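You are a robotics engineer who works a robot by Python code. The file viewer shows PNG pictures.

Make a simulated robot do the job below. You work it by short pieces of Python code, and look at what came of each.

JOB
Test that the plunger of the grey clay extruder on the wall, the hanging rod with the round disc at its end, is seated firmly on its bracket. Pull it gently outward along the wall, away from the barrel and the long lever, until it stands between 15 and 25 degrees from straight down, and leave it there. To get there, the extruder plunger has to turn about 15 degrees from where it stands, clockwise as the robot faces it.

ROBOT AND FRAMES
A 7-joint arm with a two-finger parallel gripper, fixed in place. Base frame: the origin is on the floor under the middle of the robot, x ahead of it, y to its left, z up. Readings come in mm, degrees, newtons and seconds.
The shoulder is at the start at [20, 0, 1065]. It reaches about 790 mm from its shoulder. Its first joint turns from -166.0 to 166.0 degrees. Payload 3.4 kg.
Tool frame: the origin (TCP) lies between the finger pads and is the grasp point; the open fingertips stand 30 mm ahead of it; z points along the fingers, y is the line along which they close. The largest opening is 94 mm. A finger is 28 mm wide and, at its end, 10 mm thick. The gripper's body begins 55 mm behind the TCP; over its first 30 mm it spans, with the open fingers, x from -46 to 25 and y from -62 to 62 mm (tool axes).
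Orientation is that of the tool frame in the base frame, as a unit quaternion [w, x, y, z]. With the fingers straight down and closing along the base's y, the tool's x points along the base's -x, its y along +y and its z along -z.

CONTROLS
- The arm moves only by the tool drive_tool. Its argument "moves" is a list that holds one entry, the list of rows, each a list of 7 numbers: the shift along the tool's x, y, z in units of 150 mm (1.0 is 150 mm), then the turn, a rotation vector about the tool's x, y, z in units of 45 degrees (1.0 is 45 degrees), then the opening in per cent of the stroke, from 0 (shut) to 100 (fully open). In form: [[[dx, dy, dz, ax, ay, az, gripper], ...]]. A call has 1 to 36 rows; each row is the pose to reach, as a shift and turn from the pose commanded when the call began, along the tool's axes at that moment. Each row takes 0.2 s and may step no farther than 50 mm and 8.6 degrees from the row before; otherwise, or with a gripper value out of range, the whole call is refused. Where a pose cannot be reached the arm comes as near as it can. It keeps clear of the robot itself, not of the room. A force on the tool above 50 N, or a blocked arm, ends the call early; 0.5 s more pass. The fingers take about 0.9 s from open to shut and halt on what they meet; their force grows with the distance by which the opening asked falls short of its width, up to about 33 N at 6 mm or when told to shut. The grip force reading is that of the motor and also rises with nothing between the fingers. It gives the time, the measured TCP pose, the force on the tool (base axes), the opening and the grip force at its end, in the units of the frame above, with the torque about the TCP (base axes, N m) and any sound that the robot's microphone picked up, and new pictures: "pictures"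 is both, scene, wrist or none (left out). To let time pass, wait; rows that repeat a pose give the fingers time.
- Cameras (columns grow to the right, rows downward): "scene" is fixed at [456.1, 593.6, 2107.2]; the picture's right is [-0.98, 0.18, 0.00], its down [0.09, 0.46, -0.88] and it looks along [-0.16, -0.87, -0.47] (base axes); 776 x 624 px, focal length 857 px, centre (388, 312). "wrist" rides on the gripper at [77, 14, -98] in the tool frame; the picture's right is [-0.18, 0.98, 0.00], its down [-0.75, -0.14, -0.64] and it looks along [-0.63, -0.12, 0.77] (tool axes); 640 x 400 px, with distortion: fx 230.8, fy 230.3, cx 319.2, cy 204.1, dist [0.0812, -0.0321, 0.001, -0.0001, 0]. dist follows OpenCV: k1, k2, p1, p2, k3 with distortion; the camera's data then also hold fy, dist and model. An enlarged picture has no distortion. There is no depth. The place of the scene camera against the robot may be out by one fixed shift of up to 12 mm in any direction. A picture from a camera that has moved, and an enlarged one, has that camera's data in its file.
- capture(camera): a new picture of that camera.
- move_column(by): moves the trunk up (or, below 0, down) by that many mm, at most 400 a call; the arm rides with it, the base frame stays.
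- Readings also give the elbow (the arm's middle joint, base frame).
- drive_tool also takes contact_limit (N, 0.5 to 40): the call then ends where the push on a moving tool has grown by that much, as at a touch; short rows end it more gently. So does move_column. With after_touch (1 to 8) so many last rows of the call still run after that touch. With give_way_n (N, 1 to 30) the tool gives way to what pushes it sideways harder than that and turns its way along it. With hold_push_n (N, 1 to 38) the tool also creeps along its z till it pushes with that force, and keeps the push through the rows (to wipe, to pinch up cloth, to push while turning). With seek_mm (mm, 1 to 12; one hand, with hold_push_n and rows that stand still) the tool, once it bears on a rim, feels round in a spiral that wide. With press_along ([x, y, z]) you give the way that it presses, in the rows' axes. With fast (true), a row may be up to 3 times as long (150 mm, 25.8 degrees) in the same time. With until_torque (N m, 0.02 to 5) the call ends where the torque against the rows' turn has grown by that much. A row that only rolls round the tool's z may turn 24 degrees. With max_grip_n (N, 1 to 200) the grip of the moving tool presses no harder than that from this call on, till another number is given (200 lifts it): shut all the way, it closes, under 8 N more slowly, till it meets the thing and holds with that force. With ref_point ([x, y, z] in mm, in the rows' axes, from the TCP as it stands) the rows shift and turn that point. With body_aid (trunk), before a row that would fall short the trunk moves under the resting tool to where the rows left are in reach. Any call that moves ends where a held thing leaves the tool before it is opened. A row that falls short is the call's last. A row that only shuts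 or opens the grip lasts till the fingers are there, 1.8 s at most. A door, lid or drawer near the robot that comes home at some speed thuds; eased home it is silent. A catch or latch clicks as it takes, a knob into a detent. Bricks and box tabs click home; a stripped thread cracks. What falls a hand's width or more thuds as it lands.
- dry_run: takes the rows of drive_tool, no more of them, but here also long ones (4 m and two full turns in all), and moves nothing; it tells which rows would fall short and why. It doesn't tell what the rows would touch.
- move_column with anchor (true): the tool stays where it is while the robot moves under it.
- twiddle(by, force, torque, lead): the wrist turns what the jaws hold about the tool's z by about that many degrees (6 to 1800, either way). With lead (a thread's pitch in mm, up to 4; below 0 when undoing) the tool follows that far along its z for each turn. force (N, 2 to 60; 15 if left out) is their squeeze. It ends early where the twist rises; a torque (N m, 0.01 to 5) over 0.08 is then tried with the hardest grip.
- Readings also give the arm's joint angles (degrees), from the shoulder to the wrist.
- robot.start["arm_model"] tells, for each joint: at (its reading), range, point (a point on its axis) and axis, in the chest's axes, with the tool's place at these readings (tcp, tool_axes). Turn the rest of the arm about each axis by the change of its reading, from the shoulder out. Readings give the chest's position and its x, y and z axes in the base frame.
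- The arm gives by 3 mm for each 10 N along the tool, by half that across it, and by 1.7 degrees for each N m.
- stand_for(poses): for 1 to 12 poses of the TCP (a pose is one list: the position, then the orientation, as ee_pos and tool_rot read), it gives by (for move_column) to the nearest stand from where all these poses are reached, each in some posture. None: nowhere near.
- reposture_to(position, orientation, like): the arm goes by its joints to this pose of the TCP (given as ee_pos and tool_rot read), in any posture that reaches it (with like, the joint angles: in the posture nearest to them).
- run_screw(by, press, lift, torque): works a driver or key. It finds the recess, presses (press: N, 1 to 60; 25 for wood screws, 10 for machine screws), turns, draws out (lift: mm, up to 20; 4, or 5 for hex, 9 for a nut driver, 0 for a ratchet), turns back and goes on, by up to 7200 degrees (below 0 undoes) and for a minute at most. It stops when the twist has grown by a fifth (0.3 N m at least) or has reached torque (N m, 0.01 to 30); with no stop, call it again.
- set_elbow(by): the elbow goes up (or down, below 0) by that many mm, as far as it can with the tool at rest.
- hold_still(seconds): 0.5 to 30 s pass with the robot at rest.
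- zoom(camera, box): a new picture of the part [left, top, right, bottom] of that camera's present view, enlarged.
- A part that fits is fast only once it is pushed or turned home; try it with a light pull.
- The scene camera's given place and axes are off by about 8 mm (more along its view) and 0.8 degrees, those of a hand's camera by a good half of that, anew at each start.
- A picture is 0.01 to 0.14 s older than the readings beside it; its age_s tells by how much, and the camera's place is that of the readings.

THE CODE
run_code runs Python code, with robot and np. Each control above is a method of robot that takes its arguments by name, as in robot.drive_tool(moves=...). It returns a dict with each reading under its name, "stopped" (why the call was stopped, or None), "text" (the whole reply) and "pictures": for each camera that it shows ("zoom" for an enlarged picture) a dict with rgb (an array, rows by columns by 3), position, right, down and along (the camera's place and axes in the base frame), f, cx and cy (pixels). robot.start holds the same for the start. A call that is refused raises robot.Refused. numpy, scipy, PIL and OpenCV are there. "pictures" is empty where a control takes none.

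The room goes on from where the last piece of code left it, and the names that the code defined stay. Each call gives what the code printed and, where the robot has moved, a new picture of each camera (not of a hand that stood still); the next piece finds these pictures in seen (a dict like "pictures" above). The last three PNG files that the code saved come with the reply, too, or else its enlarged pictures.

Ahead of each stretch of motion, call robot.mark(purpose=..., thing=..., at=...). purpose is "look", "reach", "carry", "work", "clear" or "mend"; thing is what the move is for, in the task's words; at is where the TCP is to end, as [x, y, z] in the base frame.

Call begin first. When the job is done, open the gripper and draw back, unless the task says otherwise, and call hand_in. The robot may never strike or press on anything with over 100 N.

Request:
begin()

```text
The code runs in /workdir/runs/start0.
time: 0.0
ee_pos: [256.7, 1.3, 1272.2]
tool_rot: [-0.001, 0.0, 1.0, 0.0]
wrist_force: [-0.1, -0.4, -0.4]
ft_torque: [-0.01, -0.03, 0.03]
width: 94.0
finger_force: 0.1
joint angles: [5.3, -7.5, 5.0, 84.8, 3.0, 102.7, -3.3]
elbow: [15.7, 5.1, 1388.0]
trunk travel left (down, up): [-184.0, 202.0]
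chest position: [0.8, 0.9, 1063.8]
chest axes: [[1.0, 0.0, -0.0006], [0.0, 1.0, -0.0007], [0.0006, 0.0007, 1.0]]
at 0 s; pictures: scene, wrist
```

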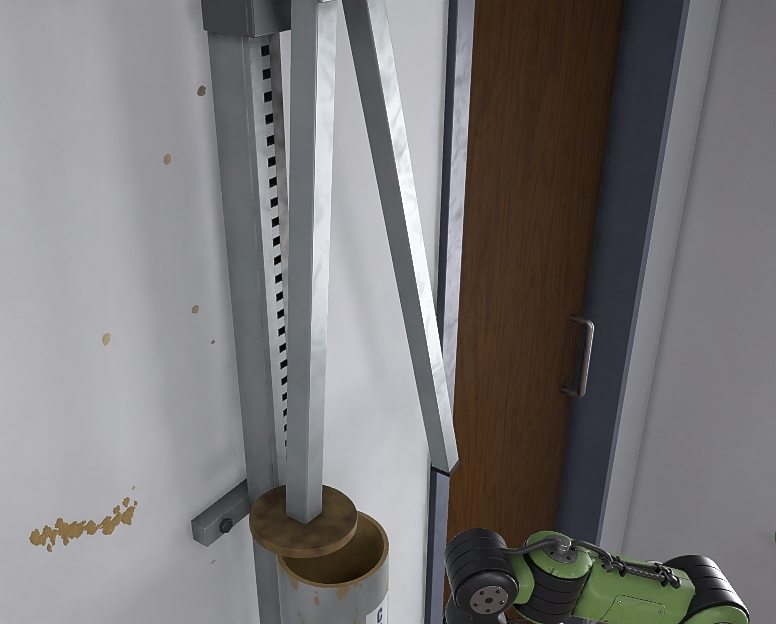

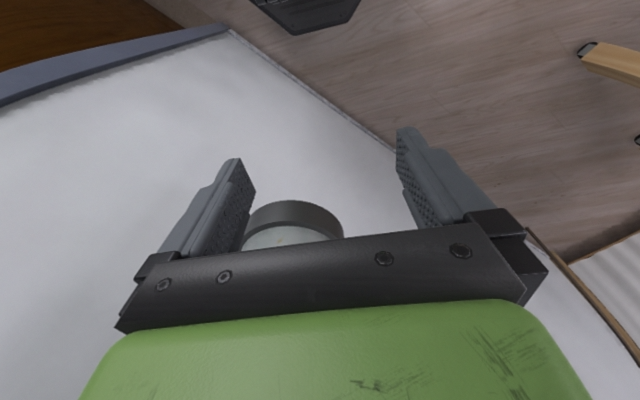

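```python
s=robot.start
for k,v in s.items():
    if k!='pictures': print(k, v)
for c,p in s['pictures'].items():
    print(c,{k:v for k,v in p.items() if k!='rgb'})
from PIL import Image
Image.fromarray(s['pictures']['scene']['rgb']).resize((1552,1248),Image.LANCZOS).save('scene0.png')
```

```text
stopped None
text time: 0.0
ee_pos: [256.7, 1.3, 1272.2]
tool_rot: [-0.001, 0.0, 1.0, 0.0]
wrist_force: [-0.1, -0.4, -0.4]
ft_torque: [-0.01, -0.03, 0.03]
width: 94.0
finger_force: 0.1
joint angles: [5.3, -7.5, 5.0, 84.8, 3.0, 102.7, -3.3]
elbow: [15.7, 5.1, 1388.0]
trunk travel left (down, up): [-184.0, 202.0]
chest position: [0.8, 0.9, 1063.8]
chest axes: [[1.0, 0.0, -0.0006], [0.0, 1.0, -0.0007], [0.0006, 0.0007, 1.0]]
time 0.0
ee_pos [256.7, 1.3, 1272.2]
tool_rot [-0.001, 0.0, 1.0, 0.0]
wrist_force [-0.1, -0.4, -0.4]
ft_torque [-0.01, -0.03, 0.03]
width 94.0
finger_force 0.1
joint angles [5.3, -7.5, 5.0, 84.8, 3.0, 102.7, -3.3]
elbow [15.7, 5.1, 1388.0]
trunk travel left (down, up) [-184.0, 202.0]
chest position [0.8, 0.9, 1063.8]
chest axes [[1.0, 0.0, -0.0006], [0.0, 1.0, -0.0007], [0.0006, 0.0007, 1.0]]
arm_model {'at': [5.33, -7.5, 4.95, 84.79, 2.99, 102.69, -3.33], 'range': [[-164.0, 164.0], [-84.0, 118.0], [-147.0, 147.0], [2.0, 147.0], [-84.0, 84.0], [-115.0, 115.0], [-172.0, 172.0]], 'point': [[19.4, -0.7, -153.5], [19.3, -0.8, 0.8], [6.7, 0.3, 96.5], [11.5, 2.7, 324.4], [184.7, 2.2, 398.8], [254.6, -1.9, 414.6], [254.6, -1.8, 344.6]], 'axis': [[0.0006, 0.0007, -1.0], [0.0929, 0.9957, 0.0008], [-0.1305, 0.0114, 0.9914], [0.0074, 0.9999, -0.0105], [0.2199, -0.0119, -0.9754], [0.0582, 0.9983, 0.001], [0.0006, 0.0009, -1.0]], 'slides': [False, False, False, False, False, False, False], 'tcp': [254.7, -1.7, 209.6], 'tool_axes': [[-1.0, 0.0001, -0.0006], [0.0001, 1.0,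 0.0009], [0.0006, 0.0009, -1.0]]}
scene {'position': array([ 456.1,  593.6, 2107.2]), 'right': array([-0.9828,  0.1846,  0.    ]), 'down': array([ 0.0868,  0.4622, -0.8825]), 'along': array([-0.1629, -0.8674, -0.4702]), 'f': 857.2, 'cx': 388.0, 'cy': 312.0, 'age_s': 0.083}
wrist {'position': array([ 179. ,   13.1, 1370.6]), 'right': array([ 1.837e-01,  9.830e-01, -8.000e-04]), 'down': array([ 0.7533, -0.1403,  0.6425]), 'along': array([ 0.6314, -0.1188, -0.7662]), 'f': 230.8, 'cx': 319.2, 'cy': 204.1, 'fy': 230.3, 'dist': array([ 0.0812, -0.0321,  0.001 , -0.0001,  0.    ]), 'model': 'radial', 'age_s': 0.089}
at 0 s; pictures: scene0.png
```

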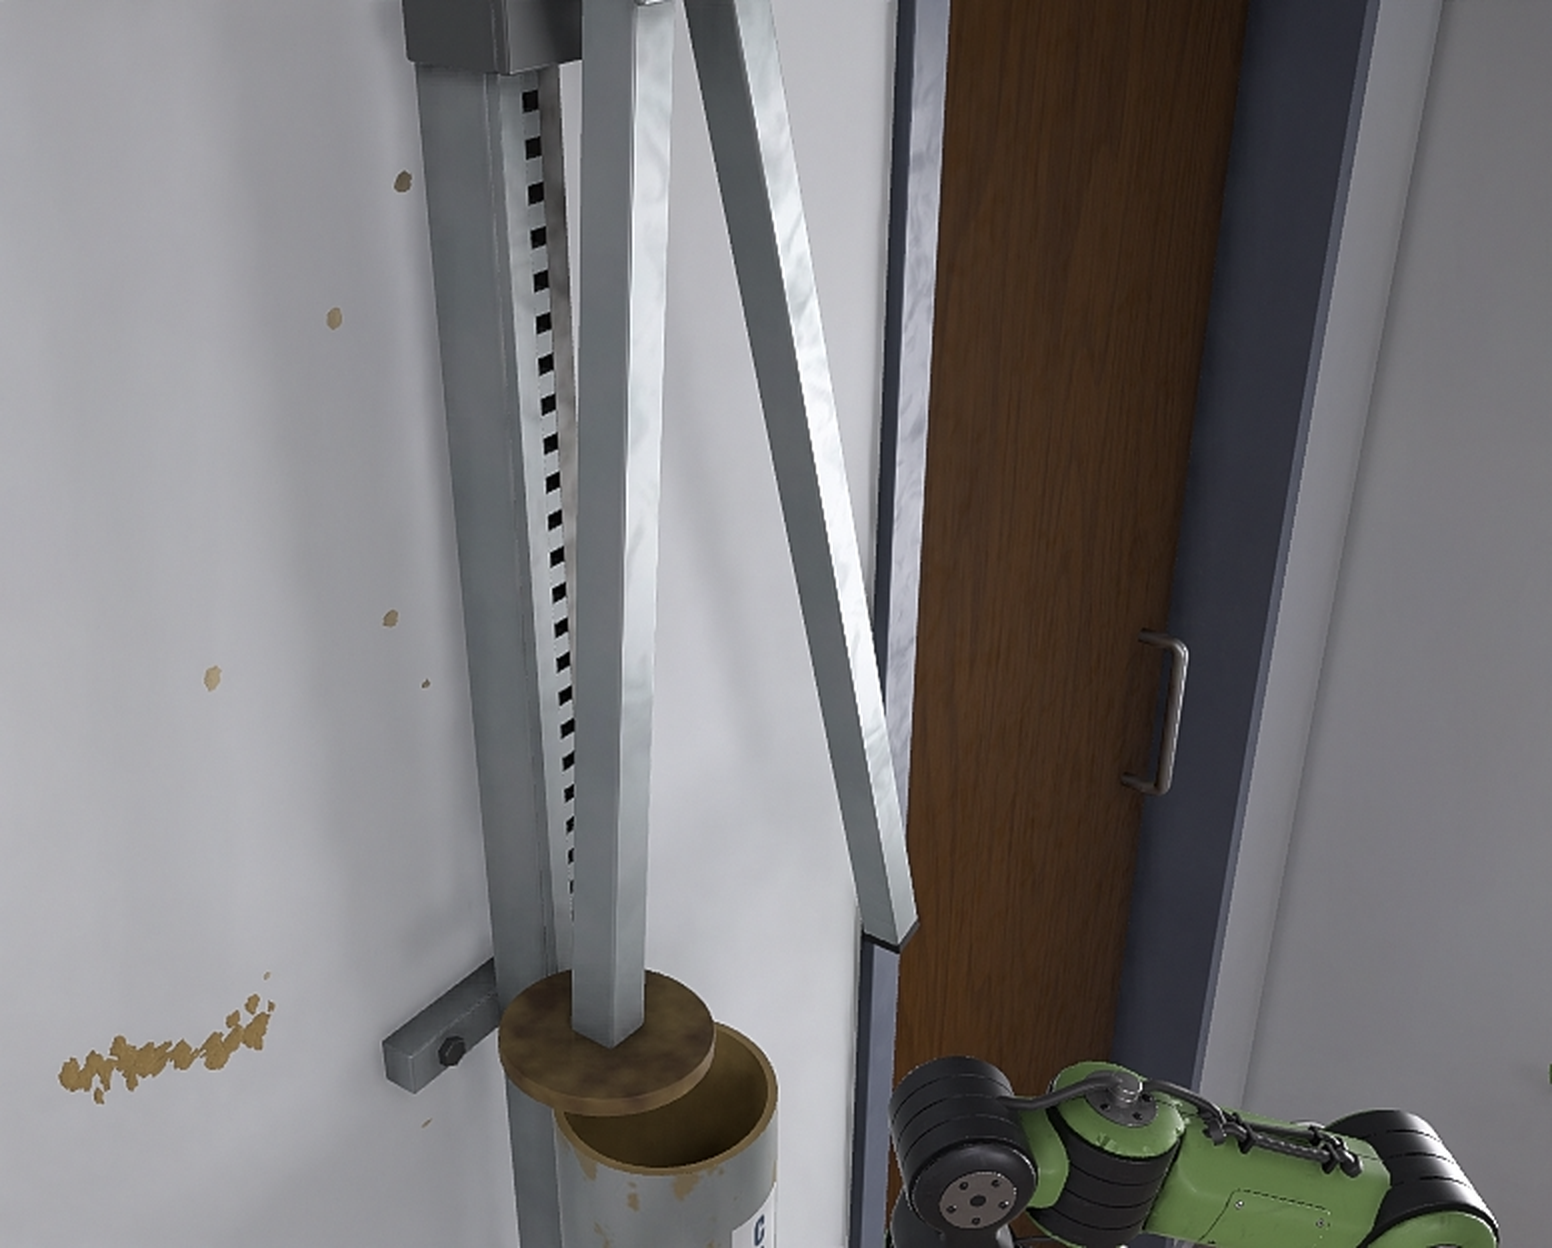

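```python
import cv2
def ray(p,u,v):
    if 'dist' in p and p['dist'] is not None:
        K=np.array([[p['f'],0,p['cx']],[0,p.get('fy',p['f']),p['cy']],[0,0,1]])
        x,y=cv2.undistortPointsIter(np.array([[[u,v]]],float),K,np.array(p['dist']),None,None,(3,100,1e-9))[0,0]
    else:
        x=(u-p['cx'])/p['f'];y=(v-p['cy'])/p.get('fy',p['f'])
    d=p['right']*x+p['down']*y+p['along']
    return d/np.linalg.norm(d)
def proj(p,P):
    d=np.array(P,float)-p['position']
    c=np.array([d@p['right'],d@p['down'],d@p['along']])
    if 'dist' in p and p['dist'] is not None:
        K=np.array([[p['f'],0,p['cx']],[0,p.get('fy',p['f']),p['cy']],[0,0,1]])
        return cv2.projectPoints(c[None],np.zeros(3),np.zeros(3),K,np.array(p['dist']))[0][0,0]
    return np.array([p['cx']+p['f']*c[0]/c[2],p['cy']+p.get('fy',p['f'])*c[1]/c[2]])
def onz(p,u,v,z):
    d=ray(p,u,v);return p['position']+d*(z-p['position'][2])/d[2]
W0=s['pictures']['wrist'];S0=s['pictures']['scene']
for uv in [(231,29),(300,79),(390,146),(530,232)]:
    print(uv,onz(W0,*uv,0))
Image.fromarray(W0['rgb']).resize((1600,1000),Image.LANCZOS).save('w0.png')
z1=robot.zoom(camera='scene',box=[180,440,410,624])['pictures']['zoom']
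z2=robot.zoom(camera='scene',box=[180,0,410,184])['pictures']['zoom']
Image.fromarray(z1['rgb']).save('z1.png');Image.fromarray(z2['rgb']).save('z2.png')
print({k:v for k,v in z1.items() if k!='rgb'},z1['rgb'].shape)
```

```text
(231, 29) [ 192.21616594 -405.41726941    0.        ]
(300, 79) [ 444.79043901 -140.44517124    0.        ]
(390, 146) [917.03725914 330.21439613   0.        ]
(530, 232) [1917.96925371 1447.7989722     0.        ]
{'position': array([ 456.1,  593.6, 2107.2]), 'right': array([-0.9828,  0.1846,  0.    ]), 'down': array([ 0.0868,  0.4622, -0.8825]), 'along': array([-0.1629, -0.8674, -0.4702]), 'f': 2892.2, 'cx': 701.8, 'cy': -428.7, 'age_s': 0.083} (624, 776, 3)
at 0 s; pictures: w0.png, z1.png, z2.png
```

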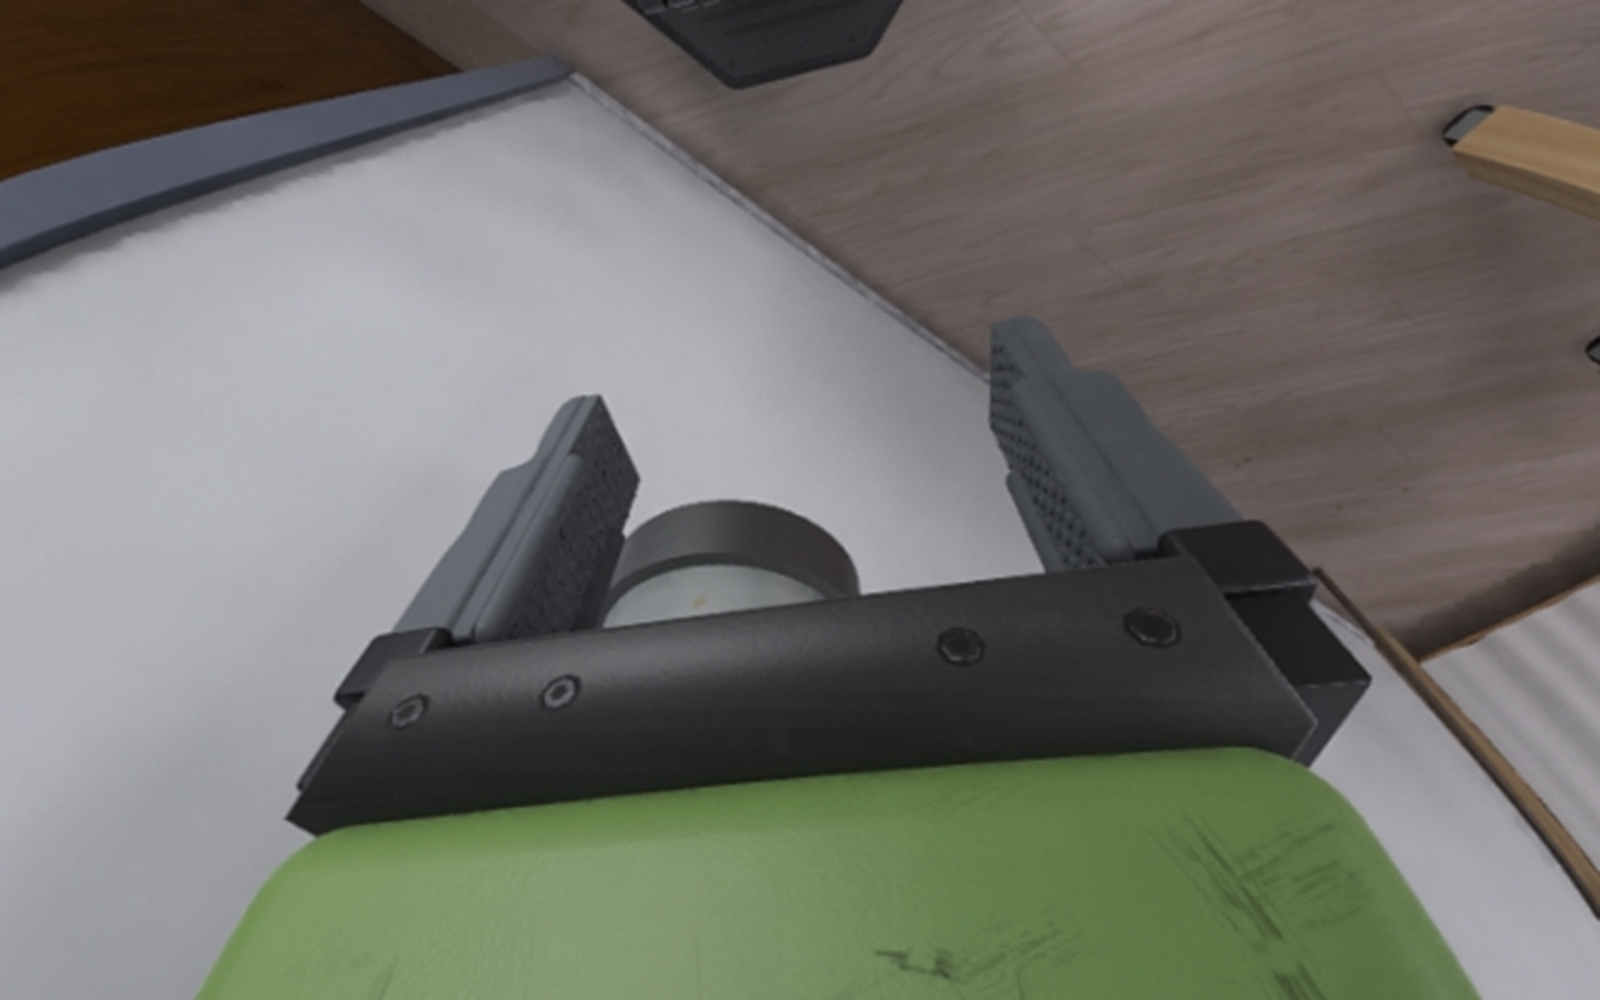

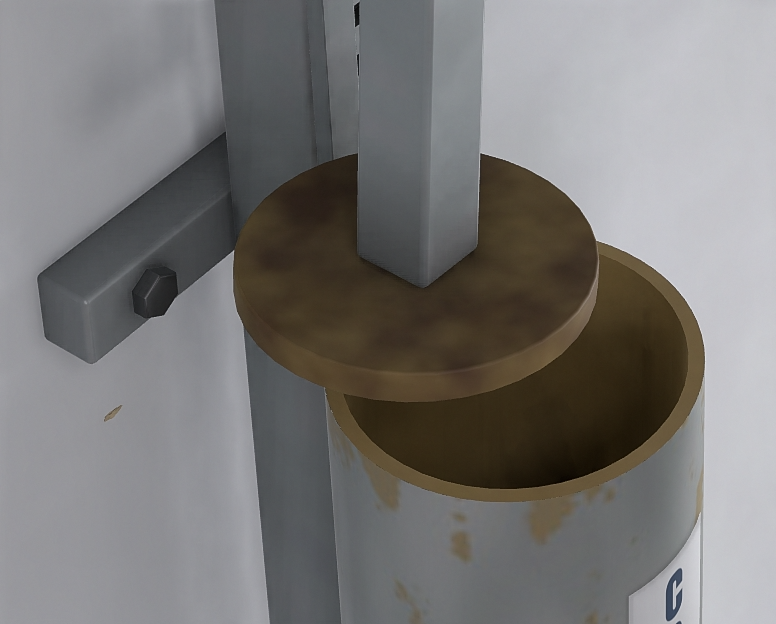

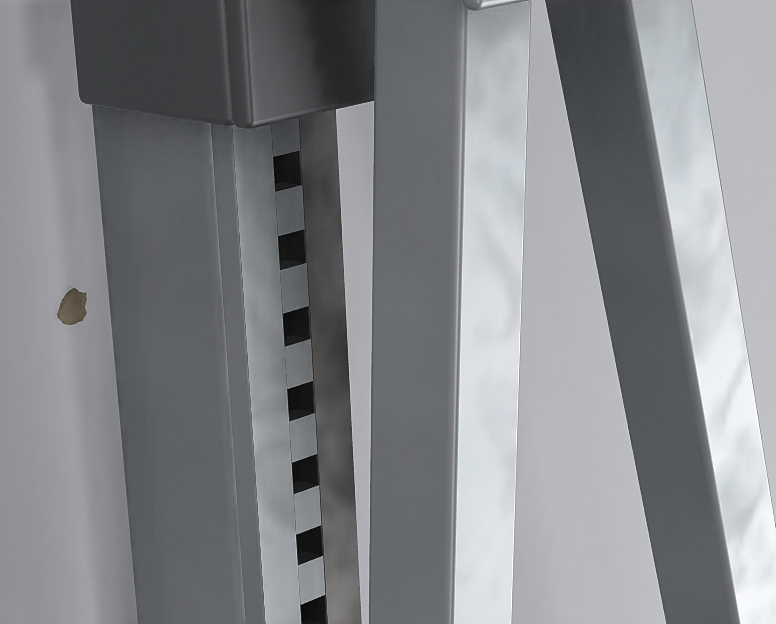

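```python
def hdir(p,a,b):
    n=np.cross(ray(p,*a),ray(p,*b)); d=np.cross(n,[0,0,1]); d/=np.linalg.norm(d); return np.degrees(np.arctan2(d[1],d[0]))%180
print('wall dir',hdir(z1,(38,275),(226,132)),hdir(z1,(88,302),(230,192)),hdir(z1,(93,363),(234,249)),'normal',hdir(z1,(38,275),(88,302)),hdir(z1,(357,254),(425,288)),hdir(z2,(80,102),(230,124)),hdir(z2,(252,126),(374,100)))
# barrel axis
def az(p,u,v):
    d=ray(p,u,v);return np.degrees(np.arctan2(d[1],d[0]))
print('scene barrel az',az(z1,326,400),az(z1,341,620),az(z1,705,370),az(z1,701,600))
for uv in [(605,620),(625,545),(660,515),(730,500),(800,517),(845,555),(859,590)]:
    u,v=uv[0]/2.5,uv[1]/2.5;d=ray(W0,u,v);print(uv,az(W0,u,v),np.degrees(np.arcsin(d[2])))
n=np.array([1,-1,0])/2**.5; t=np.array([1,1,0])/2**.5
def onp(p,u,v,dd,n=n):
    d=ray(p,u,v);return p['position']+d*(dd-p['position']@n)/(d@n)
for dd in (410,420,430):
    print(dd,onp(z1,38,275,dd))
```

```text
wall dir 44.451633029214385 44.08314346199609 44.57987279528765 normal 135.15277133790008 134.9948887926576 134.16588036413404 42.77829425055439
scene barrel az -90.77968115073043 -90.6993244855728 -100.72067483723907 -100.61431520139008
(605, 620) -33.4251180623101 -37.06997769948403
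(625, 545) -34.02204365957326 -44.120541192438054
(660, 515) -30.799306883480178 -47.7387237522081
(730, 500) -21.258585275691505 -50.54574047898789
(800, 517) -10.34951082667564 -49.34745615367453
(845, 555) -4.0343911288525645 -45.39552386944824
(859, 590) -2.619262836058367 -41.88250783006965
410 [ 524.31236631  -55.51519426 1549.58486067]
420 [ 525.65717527  -68.31252092 1538.5914605 ]
430 [ 527.00198424  -81.10984758 1527.59806033]
at 0 s; pictures: none, as the robot has not moved
```

```python
a=np.radians(44.6);t=np.array([np.cos(a),np.sin(a),0]);n=np.array([np.sin(a),-np.cos(a),0])
def wl(P): return np.round([P@t,P@n,P[2]],1)
B=np.array([391.1,-57.4,0]);print('barrel',wl(B));d0=B@n
print('disc centre',wl(onp(z1,417,259,d0,n)),onp(z1,417,259,d0,n))
for hw in (12.5,15):
  print(hw)
  print('rod bottom front-left',wl(onp(z1,425,288,d0-hw,n)),'front-right',wl(onp(z1,478,247,d0-hw,n)),'back-left',wl(onp(z1,357,254,d0+hw,n)))
  print('rod top front-left',wl(onp(z2,464,20,d0-hw,n)),'front-right',wl(onp(z2,531,20,d0-hw,n)),'back-left',wl(onp(z2,375,20,d0+hw,n)))
print('barrel top',wl(onp(z1,515,365,d0,n)))
print('lever end',[wl(onp(S0,450,473,dd,n)) for dd in (d0-45,d0-13,d0+20)])
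print('lever top',[wl(onp(S0,367,0,dd,n)) for dd in (d0-45,d0-13,d0+20)])
z3=robot.zoom(camera='scene',box=[270,0,400,104])['pictures']['zoom'];Image.fromarray(z3['rgb']).save('z3.png')
```

```text
barrel [238.2 315.5   0. ]
disc centre [ 278.2  315.5 1561.1] [ 419.5742071   -29.32061785 1561.08351049]
12.5
rod bottom front-left [ 289.5  303.  1565.4] front-right [ 266.6  303.  1563.3] back-left [ 288.8  328.  1564.3]
rod top front-left [ 245.2  303.  2012.9] front-right [ 222.3  303.  2010.1] back-left [ 244.7  328.  2010.7]
15
rod bottom front-left [ 292.3  300.5 1568.7] front-right [ 269.5  300.5 1566.7] back-left [ 286.1  330.5 1561.1]
rod top front-left [ 248.2  300.5 2013.5] front-right [ 225.5  300.5 2010.7] back-left [ 241.9  330.5 2010.2]
barrel top [ 237.5  315.5 1490.5]
lever end [array([  84.1,  270.5, 1504.5]), array([  27.7,  302.5, 1452.8]), array([ -30.5,  335.5, 1399.4])]
lever top [array([ 230.1,  270.5, 2017.7]), array([ 186.2,  302.5, 2010.1]), array([ 141. ,  335.5, 2002.1])]
at 0 s; pictures: z3.png
```

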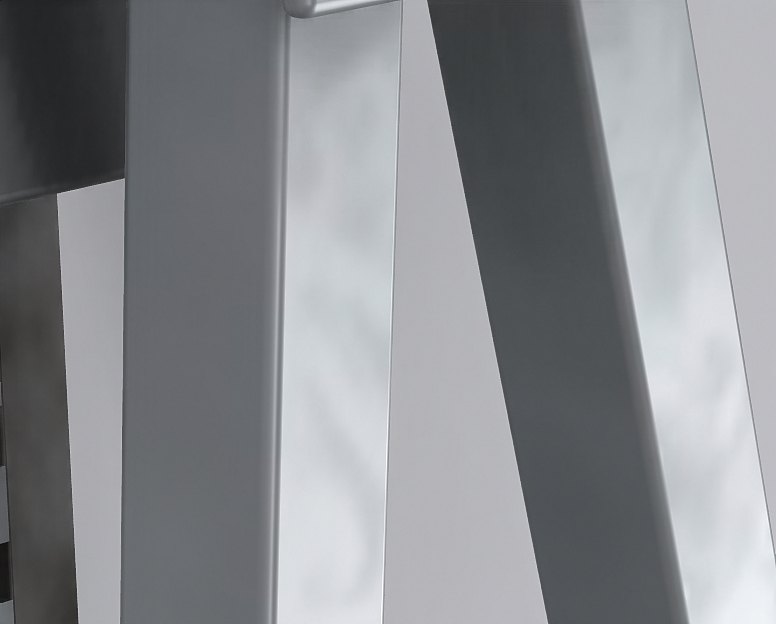

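```python
from scipy.spatial.transform import Rotation as Rot, Slerp
Z=np.array([0,0,1.])
def Wp(tt,nn,zz): return tt*t+nn*n+zz*Z
def Rtool(th):
    th=np.radians(th);x=np.sin(th)*t-np.cos(th)*Z
    return np.column_stack([x,np.cross(n,x),n])
def q(R): x=Rot.from_matrix(R).as_quat();return [x[3],x[0],x[1],x[2]]
def Rq(qq): return Rot.from_quat([qq[1],qq[2],qq[3],qq[0]]).as_matrix()
piv=Wp(231,315.5,2040)
L=400
poses=[]
for th,back in [(5.6,90),(5.6,3),(13,3),(20,3),(20,100)]:
    R=Rtool(th);P=piv+L*R[:,0]-back*n
    poses.append([float(v) for v in list(P)+q(R)]);print(np.round(P),wl(P))
r=robot.stand_for(poses=poses);print(r['text'])
for p in poses: print(robot.stand_for(poses=[p])['text'])
z4=robot.zoom(camera='scene',box=[380,390,510,494])['pictures']['zoom'];Image.fromarray(z4['rgb']).save('z4.png')
```

```text
[ 351.   29. 1642.] [ 270.   225.5 1641.9]
[ 412.  -33. 1642.] [ 270.   312.5 1641.9]
[ 448.    3. 1650.] [ 321.   312.5 1650.3]
[ 481.   36. 1664.] [ 367.8  312.5 1664.1]
[ 413.  105. 1664.] [ 367.8  215.5 1664.1]
by: 200.0
by: 200.0
by: 200.0
by: 200.0
by: 200.0
by: 200.0
at 0 s; pictures: scene, wrist, z4.png
```

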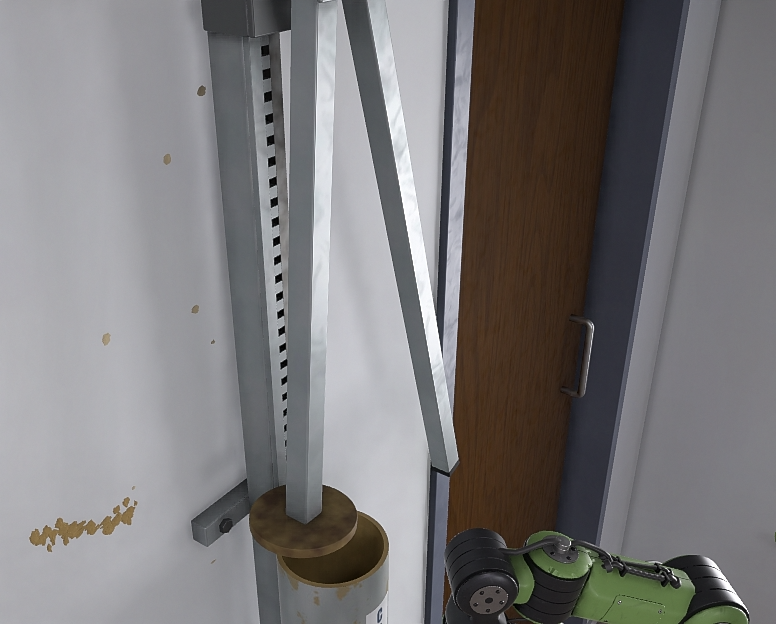

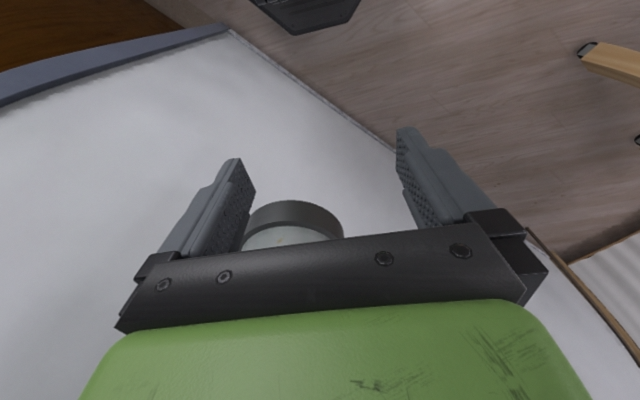

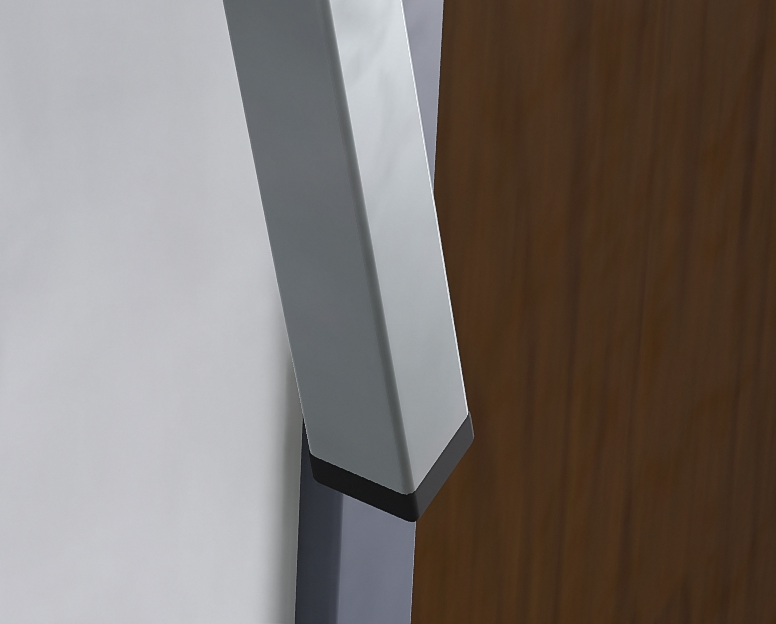

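```python
def width_check(p,fl,fr,bl,nn=303):
    A=onp(p,*fl,nn,n);Bq=onp(p,*fr,nn,n)
    return wl(A),wl(Bq),[wl(onp(p,*bl,nn+w,n)) for w in (22,25)]
print(width_check(z4,(411,492),(469,411),(311,454)))
print(width_check(z3,(607,200),(718,200),(466,200)))
am=s['arm_model']
def fk(qd,chest):
    pts=np.array(am['point'],float);ax=np.array(am['axis'],float);tcp=np.array(am['tcp'],float);R=np.array(am['tool_axes'],float).T
    for i in range(7):
        Ri=Rot.from_rotvec(ax[i]/np.linalg.norm(ax[i])*np.radians(qd[i]-am['at'][i])).as_matrix();c=pts[i].copy()
        pts[i+1:]=(pts[i+1:]-c)@Ri.T+c;ax[i+1:]=ax[i+1:]@Ri.T;tcp=Ri@(tcp-c)+c;R=Ri@R
    return pts+chest,tcp+chest,R
from scipy.optimize import least_squares
rng=np.array(am['range'])
def ik(P,R,q0,chest):
    def f(x):
        _,p,r=fk(x,chest);return np.r_[p-P,300*Rot.from_matrix(r@R.T).as_rotvec(),0.03*(x-q0)]
    o=least_squares(f,np.clip(q0,rng[:,0]+.1,rng[:,1]-.1),bounds=(rng[:,0],rng[:,1]));return o.x,np.linalg.norm(o.fun[:6])
chest=np.array(s['chest position'])+[0,0,200]
P0=np.array(s['ee_pos'])+[0,0,200];R0=Rq(s['tool_rot'])
R1=Rtool(5.6);P1=piv+L*R1[:,0]-100*n
def approach(P0,R0,P1,R1,N=18):
    sl=Slerp([0,1],Rot.from_matrix([R0,R1]));out=[]
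    C1=P0+Wp(25,-45,40);C2=P1+Wp(0,-55,-10)
    for i in range(1,N+1):
        u=i/N;u=0.5*u+0.5*(3*u*u-2*u**3)
        out.append(((1-u)**3*P0+3*u*(1-u)**2*C1+3*u*u*(1-u)*C2+u**3*P1,sl(u).as_matrix()))
    return out
path=approach(P0,R0,P1,R1)+[(piv+L*Rtool(th)[:,0]-b*n,Rtool(th)) for th,b in [(5.6,50),(5.6,3),(13,3),(20,3),(20,100)]]
qq=np.array(s['joint angles'])
for P,R in path:
    qq,e=ik(P,R,qq,chest);pts,_,_=fk(qq,chest)
    tips=[P+R@np.array([x,y,z]) for x,y,z in [(-14,57,30),(-14,-57,30),(-46,62,-55),(-46,-62,-55)]]
    print(wl(P),np.round(qq),round(e,1),'wrist',wl(pts[5]),'elb',wl(pts[3]),'max n',round(max(p@n for p in tips)))
```

```text
(array([  29.6,  303. , 1455.1]), array([   7.3,  303. , 1461.1]), [array([  32.4,  325. , 1456.5]), array([  27.4,  328. , 1452. ])])
(array([ 179.8,  303. , 1984.4]), array([ 154.2,  303. , 1980.7]), [array([ 181.3,  325. , 1982.4]), array([ 177.4,  328. , 1981.6])])
[ 186.2  175.2 1476.3] [  8.  -9.   8.  86.   1. 101.   1.] 0.0 wrist [ 182.   165.8 1681.1] elb [   7.7   -2.1 1587.8] max n 249
[ 189.7  170.6 1482.1] [ 11. -11.  12.  86.  -1.  99.   5.] 0.0 wrist [ 180.2  149.  1685.8] elb [   4.1  -13.8 1586.9] max n 240
[ 194.1  166.1 1489.8] [ 17. -13.  17.  86.  -3.  96.   8.] 0.0 wrist [ 178.9  130.  1691. ] elb [   2.6  -28.2 1585.3] max n 231
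[ 199.5  162.1 1499.4] [ 23. -16.  22.  86.  -4.  94.  11.] 0.0 wrist [ 178.5  109.6 1696.4] elb [   3.6  -44.4 1582.8] max n 220
[ 205.9  158.9 1510.8] [ 28. -19.  27.  86.  -5.  91.  13.] 0.0 wrist [ 179.4   88.8 1701.6] elb [   7.2  -61.5 1579.3] max n 212
[ 212.9  157.  1523.8] [ 34. -22.  31.  85.  -4.  88.  14.] 0.0 wrist [ 181.7   68.4 1706. ] elb [  13.1  -78.4 1574.8] max n 210
[ 220.5  156.4 1538.1] [ 39. -24.  35.  84.  -4.  85.  16.] 0.0 wrist [ 185.7   49.3 1709.3] elb [  21.1  -94.3 1569.6] max n 209
[ 228.4  157.4 1553.1] [ 44. -27.  37.  83.  -3.  82.  17.] 0.0 wrist [ 191.2   32.1 1711.1] elb [  31.1 -108.8 1563.6] max n 209
[ 236.2  159.9 1568.3] [ 48. -30.  40.  82.  -2.  78.  18.] 0.0 wrist [ 198.3   17.6 1710.9] elb [  42.5 -121.6 1557.2] max n 210
[ 243.7  163.9 1583.1] [ 52. -32.  42.  82.  -1.  74.  20.] 0.0 wrist [ 206.5    6.2 1708.7] elb [  55.  -132.6 1550.3] max n 212
[ 250.5  169.1 1596.8] [ 56. -35.  43.  82.   1.  70.  21.] 0.0 wrist [ 215.5   -1.9 1704.3] elb [  68.1 -141.8 1543.2] max n 215
[ 256.4  175.3 1609.1] [ 60. -37.  45.  83.   2.  65.  23.] 0.0 wrist [ 225.1   -6.7 1698. ] elb [  81.3 -149.4 1535.9] max n 219
[ 261.3  182.3 1619.4] [ 63. -39.  46.  84.   4.  60.  24.] 0.0 wrist [ 234.6   -8.4 1689.9] elb [  94.6 -155.3 1528.6] max n 224
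[ 265.   189.6 1627.7] [ 66. -41.  47.  85.   5.  55.  26.] 0.0 wrist [ 243.7   -7.3 1680.5] elb [ 107.4 -159.8 1521.3] max n 228
[ 267.5  197.  1633.9] [ 69. -43.  49.  87.   7.  50.  28.] 0.0 wrist [ 252.    -4.2 1670.3] elb [ 119.6 -163.  1514.4] max n 233
[ 269.1  204.  1638.1] [ 71. -45.  50.  88.   9.  46.  31.] 0.0 wrist [2.593e+02 4.000e-01 1.660e+03] elb [ 130.9 -164.9 1507.9] max n 238
[ 269.8  210.3 1640.6] [ 74. -46.  51.  90.  10.  42.  33.] 0.0 wrist [ 265.4    5.6 1650.3] elb [ 140.8 -165.9 1502.1] max n 242
[ 270.   215.5 1641.9] [ 75. -48.  52.  91.  11.  39.  35.] 0.0 wrist [ 270.    10.5 1641.9] elb [ 149.1 -166.2 1497.3] max n 245
[ 270.   265.5 1641.9] [ 82. -43.  56.  91.  10.  33.  35.] 0.0 wrist [ 270.    60.5 1641.9] elb [ 160.4 -134.6 1512.3] max n 296
[ 270.   312.5 1641.9] [ 90. -40.  61.  88.   8.  28.  36.] 0.0 wrist [ 270.   107.5 1641.9] elb [ 170.9 -100.4 1523.8] max n 342
[ 321.   312.5 1650.3] [100. -41.  70.  75.  10.  37.  46.] 0.0 wrist [ 321.   107.5 1650.3] elb [ 197.8  -75.9 1515.7] max n 342
[ 367.8  312.5 1664.1] [112. -42.  79.  57.  10.  48.  54.] 0.0 wrist [ 367.8  107.5 1664.2] elb [ 222.4  -37.8 1507.2] max n 342
[ 367.8  215.5 1664.1] [ 96. -47.  70.  61.  14.  56.  52.] 0.0 wrist [ 367.8   10.5 1664.2] elb [ 210.  -102.7 1494.6] max n 246
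at 0 s; pictures: none, as the robot has not moved
```

```python
Pg=piv+L*R1[:,0]-3*n
robot.mark(purpose='reach',thing='extruder plunger',at=[float(v) for v in np.round(Pg)])
r=robot.move_column(by=200);print(r['text'])
def rows(path,P0,R0,g):
    out=[]
    for i,(P,R) in enumerate(path):
        gi=g[i] if hasattr(g,'__len__') else g
        out.append([float(v) for v in np.r_[R0.T@(P-P0)/150,np.degrees(Rot.from_matrix(R0.T@R).as_rotvec())/45,gi]])
    return [out]
P0=np.array(r['ee_pos']);R0=Rq(r['tool_rot'])
path=approach(P0,R0,P1,R1)
ext=[(piv+L*Rtool(th)[:,0]-b*n,Rtool(th)) for th,b in [(5.6,50),(5.6,3),(10,3),(15,3),(20,3),(20,50),(20,100)]]
print(robot.dry_run(moves=rows(path+ext,P0,R0,100))['text'])
```

```text
time: 3.0
ee_pos: [257.5, 0.7, 1471.4]
tool_rot: [-0.001, 0.0, 1.0, -0.001]
wrist_force: [-0.2, -0.4, -0.1]
ft_torque: [0.01, 0.01, -0.02]
width: 94.0
finger_force: 0.0
joint angles: [4.7, -7.6, 4.4, 85.2, 2.6, 102.3, -2.9]
elbow: [12.3, 2.7, 1588.5]
trunk travel left (down, up): [-384.0, 2.0]
chest position: [1.4, -0.2, 1263.7]
chest axes: [[1.0, 0.0, -0.0006], [0.0, 1.0, -0.0007], [0.0006, 0.0007, 1.0]]
would fall short: row 9, 10, 11, 12, 13, 14, 15, 16, 17, 18, 19, 20, 21, 22, 23, 24, 25 (row 9: the arm would meet the robot's body; short by 9.0 mm and 3.0 degrees; another posture of the arm reaches the last pose; with body_aid the robot looks for a place from which the rows are in reach)
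at 3 s; pictures: scene, wrist
```

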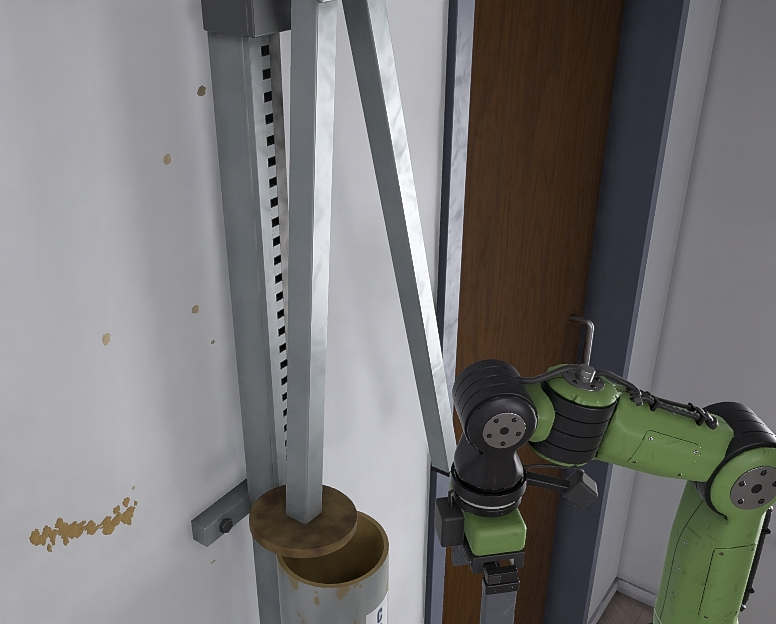

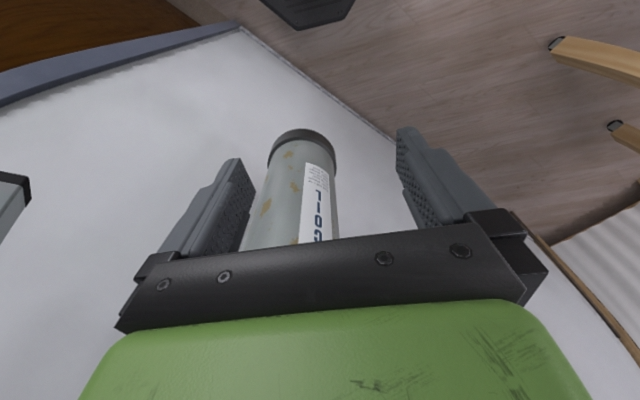

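```python
def tri(obs):
    A=np.zeros((3,3));b=np.zeros(3)
    for p,uv in obs:
        d=ray(p,*uv);M=np.eye(3)-np.outer(d,d);A+=M;b+=M@p['position']
    X=np.linalg.solve(A,b)
    return X,[round(float(np.linalg.norm(np.cross(X-p['position'],ray(p,*uv)))),1) for p,uv in obs]
W1=seen['wrist']
X,e=tri([(W1,(29,177)),(z4,(474,437))]);print(wl(X),e)
X,e=tri([(W1,(31,198)),(z4,(415,522))]);print(wl(X),e)
def bez(P0,R0,P1,R1,c1,c2,N=18,Rm=None):
    out=[];C1=P0+Wp(*c1);C2=P1+Wp(*c2)
    for i in range(1,N+1):
        u=i/N;u=0.5*u+0.5*(3*u*u-2*u**3)
        if Rm is None: R=Slerp([0,1],Rot.from_matrix([R0,R1]))(u).as_matrix()
        else:
            Ra=Slerp([0,1],Rot.from_matrix([R0,Rm]))(u).as_matrix();Rb=Slerp([0,1],Rot.from_matrix([Rm,R1]))(u).as_matrix()
            R=Slerp([0,1],Rot.from_matrix([Ra,Rb]))(u).as_matrix()
        out.append(((1-u)**3*P0+3*u*(1-u)**2*C1+3*u*u*(1-u)*C2+u**3*P1,R))
    return out
for c1,c2 in [((60,-10,40),(20,-30,-20)),((100,-10,30),(60,-30,-10)),((140,0,30),(100,-20,-10)),((60,0,100),(20,-20,20))]:
    path=bez(P0,R0,P1,R1,c1,c2)
    print(c1,c2,robot.dry_run(moves=rows(path+ext,P0,R0,100))['text'])
```

```text
[  28.5  290.8 1455.3] [14.5, 14.5]
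[  41.2  295.7 1454.4] [3.2, 3.2]
(60, -10, 40) (20, -30, -20) would fall short: row 11, 12, 13, 14, 15, 16, 17, 18 (row 11: the arm would meet the robot's body; short by 5.0 mm and 2.0 degrees; another posture of the arm reaches the last pose; with body_aid the robot looks for a place from which the rows are in reach)
(100, -10, 30) (60, -30, -10) every row is in reach
(140, 0, 30) (100, -20, -10) every row is in reach
(60, 0, 100) (20, -20, 20) would fall short: row 18 (row 18: the arm would meet the robot's body; short by 5.0 mm and 5.0 degrees; another posture of the arm reaches the last pose; with body_aid the robot looks for a place from which the rows are in reach)
at 3 s; pictures: scene, wrist
```

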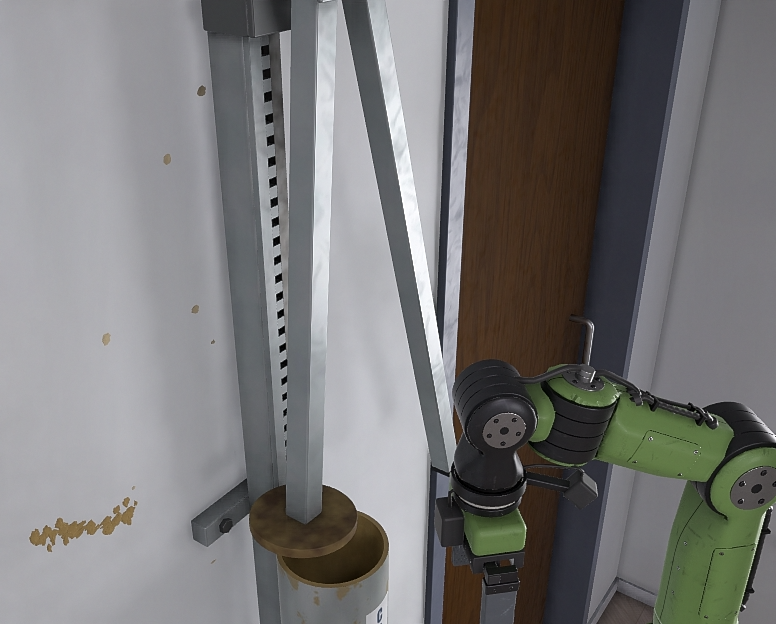

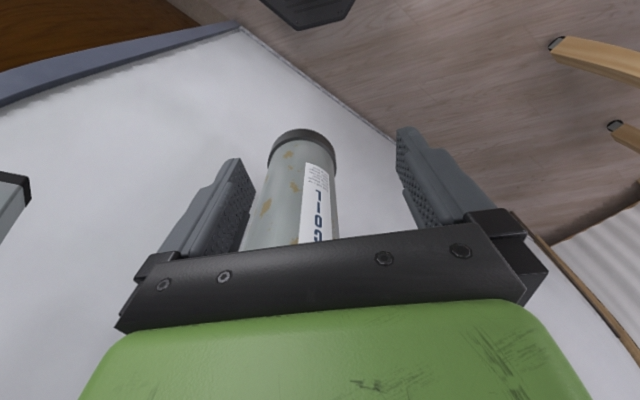

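```python
import itertools
def box(xs,ys,zs,k=6): return np.array(list(itertools.product(np.linspace(*xs,k),np.linspace(*ys,k),np.linspace(*zs,k))))
hand=np.vstack([box((-14,14),(47,62),(-55,30)),box((-14,14),(-62,-47),(-55,30)),box((-46,25),(-62,62),(-85,-55)),box((-65,45),(-62,62),(-150,-85)),box((-50,50),(-55,55),(-255,-150)),box((55,105),(-10,38),(-125,-80))])
def cyl(Pts,c,r,z0,z1):
    dr=np.maximum(np.linalg.norm((Pts-c)[:,:2],axis=1)-r,0);dz=np.maximum(np.maximum(z0-Pts[:,2],Pts[:,2]-z1),0);return round(np.hypot(dr,dz).min())
for c1,c2 in [((100,-10,30),(60,-30,-10)),((100,-30,30),(70,-35,0))]:
  path=bez(P0,R0,P1,R1,c1,c2)
  print(robot.dry_run(moves=rows(path+ext,P0,R0,100))['text'])
  for P,R in [(P0,R0)]+path+ext[:2]:
    H=hand@R.T+P
    print(wl(P),cyl(H,Wp(238,315,0),57,1150,1490),cyl(H,Wp(278,315,0),53,1540,1570),cyl(H,Wp(270,315,0),20,1570,1900))
```

```text
every row is in reach
[ 183.8  180.3 1471.4] 47 44 71
[ 193.3  179.4 1474.6] 51 42 70
[ 204.8  178.5 1479.5] 49 42 70
[ 217.5  177.8 1486.2] 42 45 71
[ 230.9  177.3 1495.1] 36 53 73
[ 244.4  177.3 1506. ] 31 56 77
[ 257.2  177.8 1518.8] 31 60 84
[ 268.9  178.9 1533.1] 41 46 86
[ 278.9  180.6 1548.4] 54 39 74
[ 286.9  182.9 1564.2] 65 35 66
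[ 292.6  185.8 1579.6] 77 34 64
[ 295.9  189.2 1594.1] 89 39 62
[ 296.8  193.  1607. ] 101 44 61
[ 295.3  197.1 1618.1] 111 47 60
[ 292.   201.2 1626.9] 119 51 59
[ 287.2  205.3 1633.4] 125 55 59
[ 281.5  209.2 1637.9] 129 59 60
[ 275.5  212.6 1640.6] 132 62 62
[ 270.   215.5 1641.9] 133 64 63
[ 270.   265.5 1641.9] 89 54 29
[ 270.   312.5 1641.9] 56 30 26
every row is in reach
[ 183.8  180.3 1471.4] 47 44 71
[ 193.4  177.6 1474.6] 52 44 72
[ 204.9  174.7 1479.6] 52 45 73
[ 217.9  172.  1486.6] 47 50 74
[ 231.7  169.8 1495.8] 42 58 78
[ 245.6  168.4 1507.2] 39 63 84
[ 259.   168.1 1520.6] 40 65 92
[ 271.4  168.8 1535.6] 50 53 92
[ 282.1  170.6 1551.6] 63 46 80
[ 290.7  173.5 1567.9] 74 43 73
[ 296.8  177.4 1583.8] 85 42 71
[ 300.3  182.  1598.5] 96 47 68
[ 301.2  187.1 1611.4] 107 50 66
[ 299.5  192.5 1622.2] 116 52 64
[ 295.6  197.9 1630.4] 123 55 61
[ 290.   203.2 1636.2] 128 58 60
[ 283.3  208.  1639.8] 131 60 61
[ 276.4  212.1 1641.5] 133 62 62
[ 270.   215.5 1641.9] 133 64 63
[ 270.   265.5 1641.9] 89 54 29
[ 270.   312.5 1641.9] 56 30 26
at 3 s; pictures: scene, wrist
```

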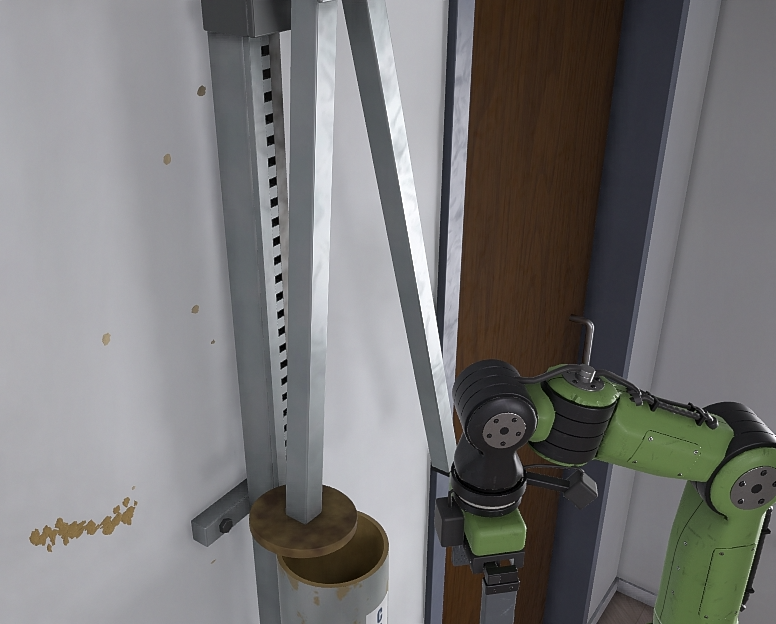

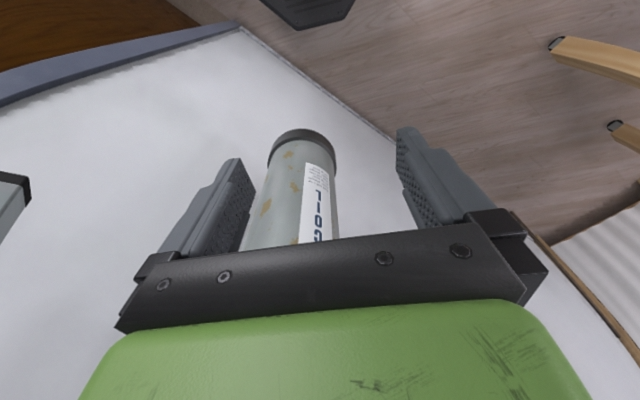

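```python
robot.mark(purpose='reach',thing='extruder plunger',at=[float(v) for v in np.round(P1)])
r=robot.drive_tool(moves=rows(path,P0,R0,np.linspace(100,75,len(path))));print(r['text'])
print(wl(np.array(r['ee_pos'])),np.degrees(Rot.from_matrix(R1.T@Rq(r['tool_rot'])).as_rotvec()))
W2=robot.capture(camera='wrist')['pictures']['wrist']
Image.fromarray(W2['rgb']).resize((1600,1000),Image.LANCZOS).save('w2.png')
```

```text
time: 9.5
ee_pos: [341.0, 33.6, 1642.7]
tool_rot: [0.666, 0.306, 0.638, -0.237]
wrist_force: [-0.5, -0.3, 0.1]
ft_torque: [-0.01, 0.0, -0.06]
width: 71.8
finger_force: 0.2
joint angles: [102.1, -60.5, 17.7, 86.5, -56.1, 30.5, 65.3]
elbow: [89.5, 255.1, 1454.6]
joints allow a turn about the tool's z of: [120.0, -250.0]
trunk travel left (down, up): [-384.0, 2.0]
chest position: [0.9, 2.1, 1263.5]
chest axes: [[1.0, 0.0, -0.0007], [0.0, 1.0, -0.0016], [0.0007, 0.0016, 1.0]]
[ 266.4  215.5 1642.7] [-0.18160238  0.07348124  0.43499648]
at 10 s; pictures: scene, wrist, w2.png
```

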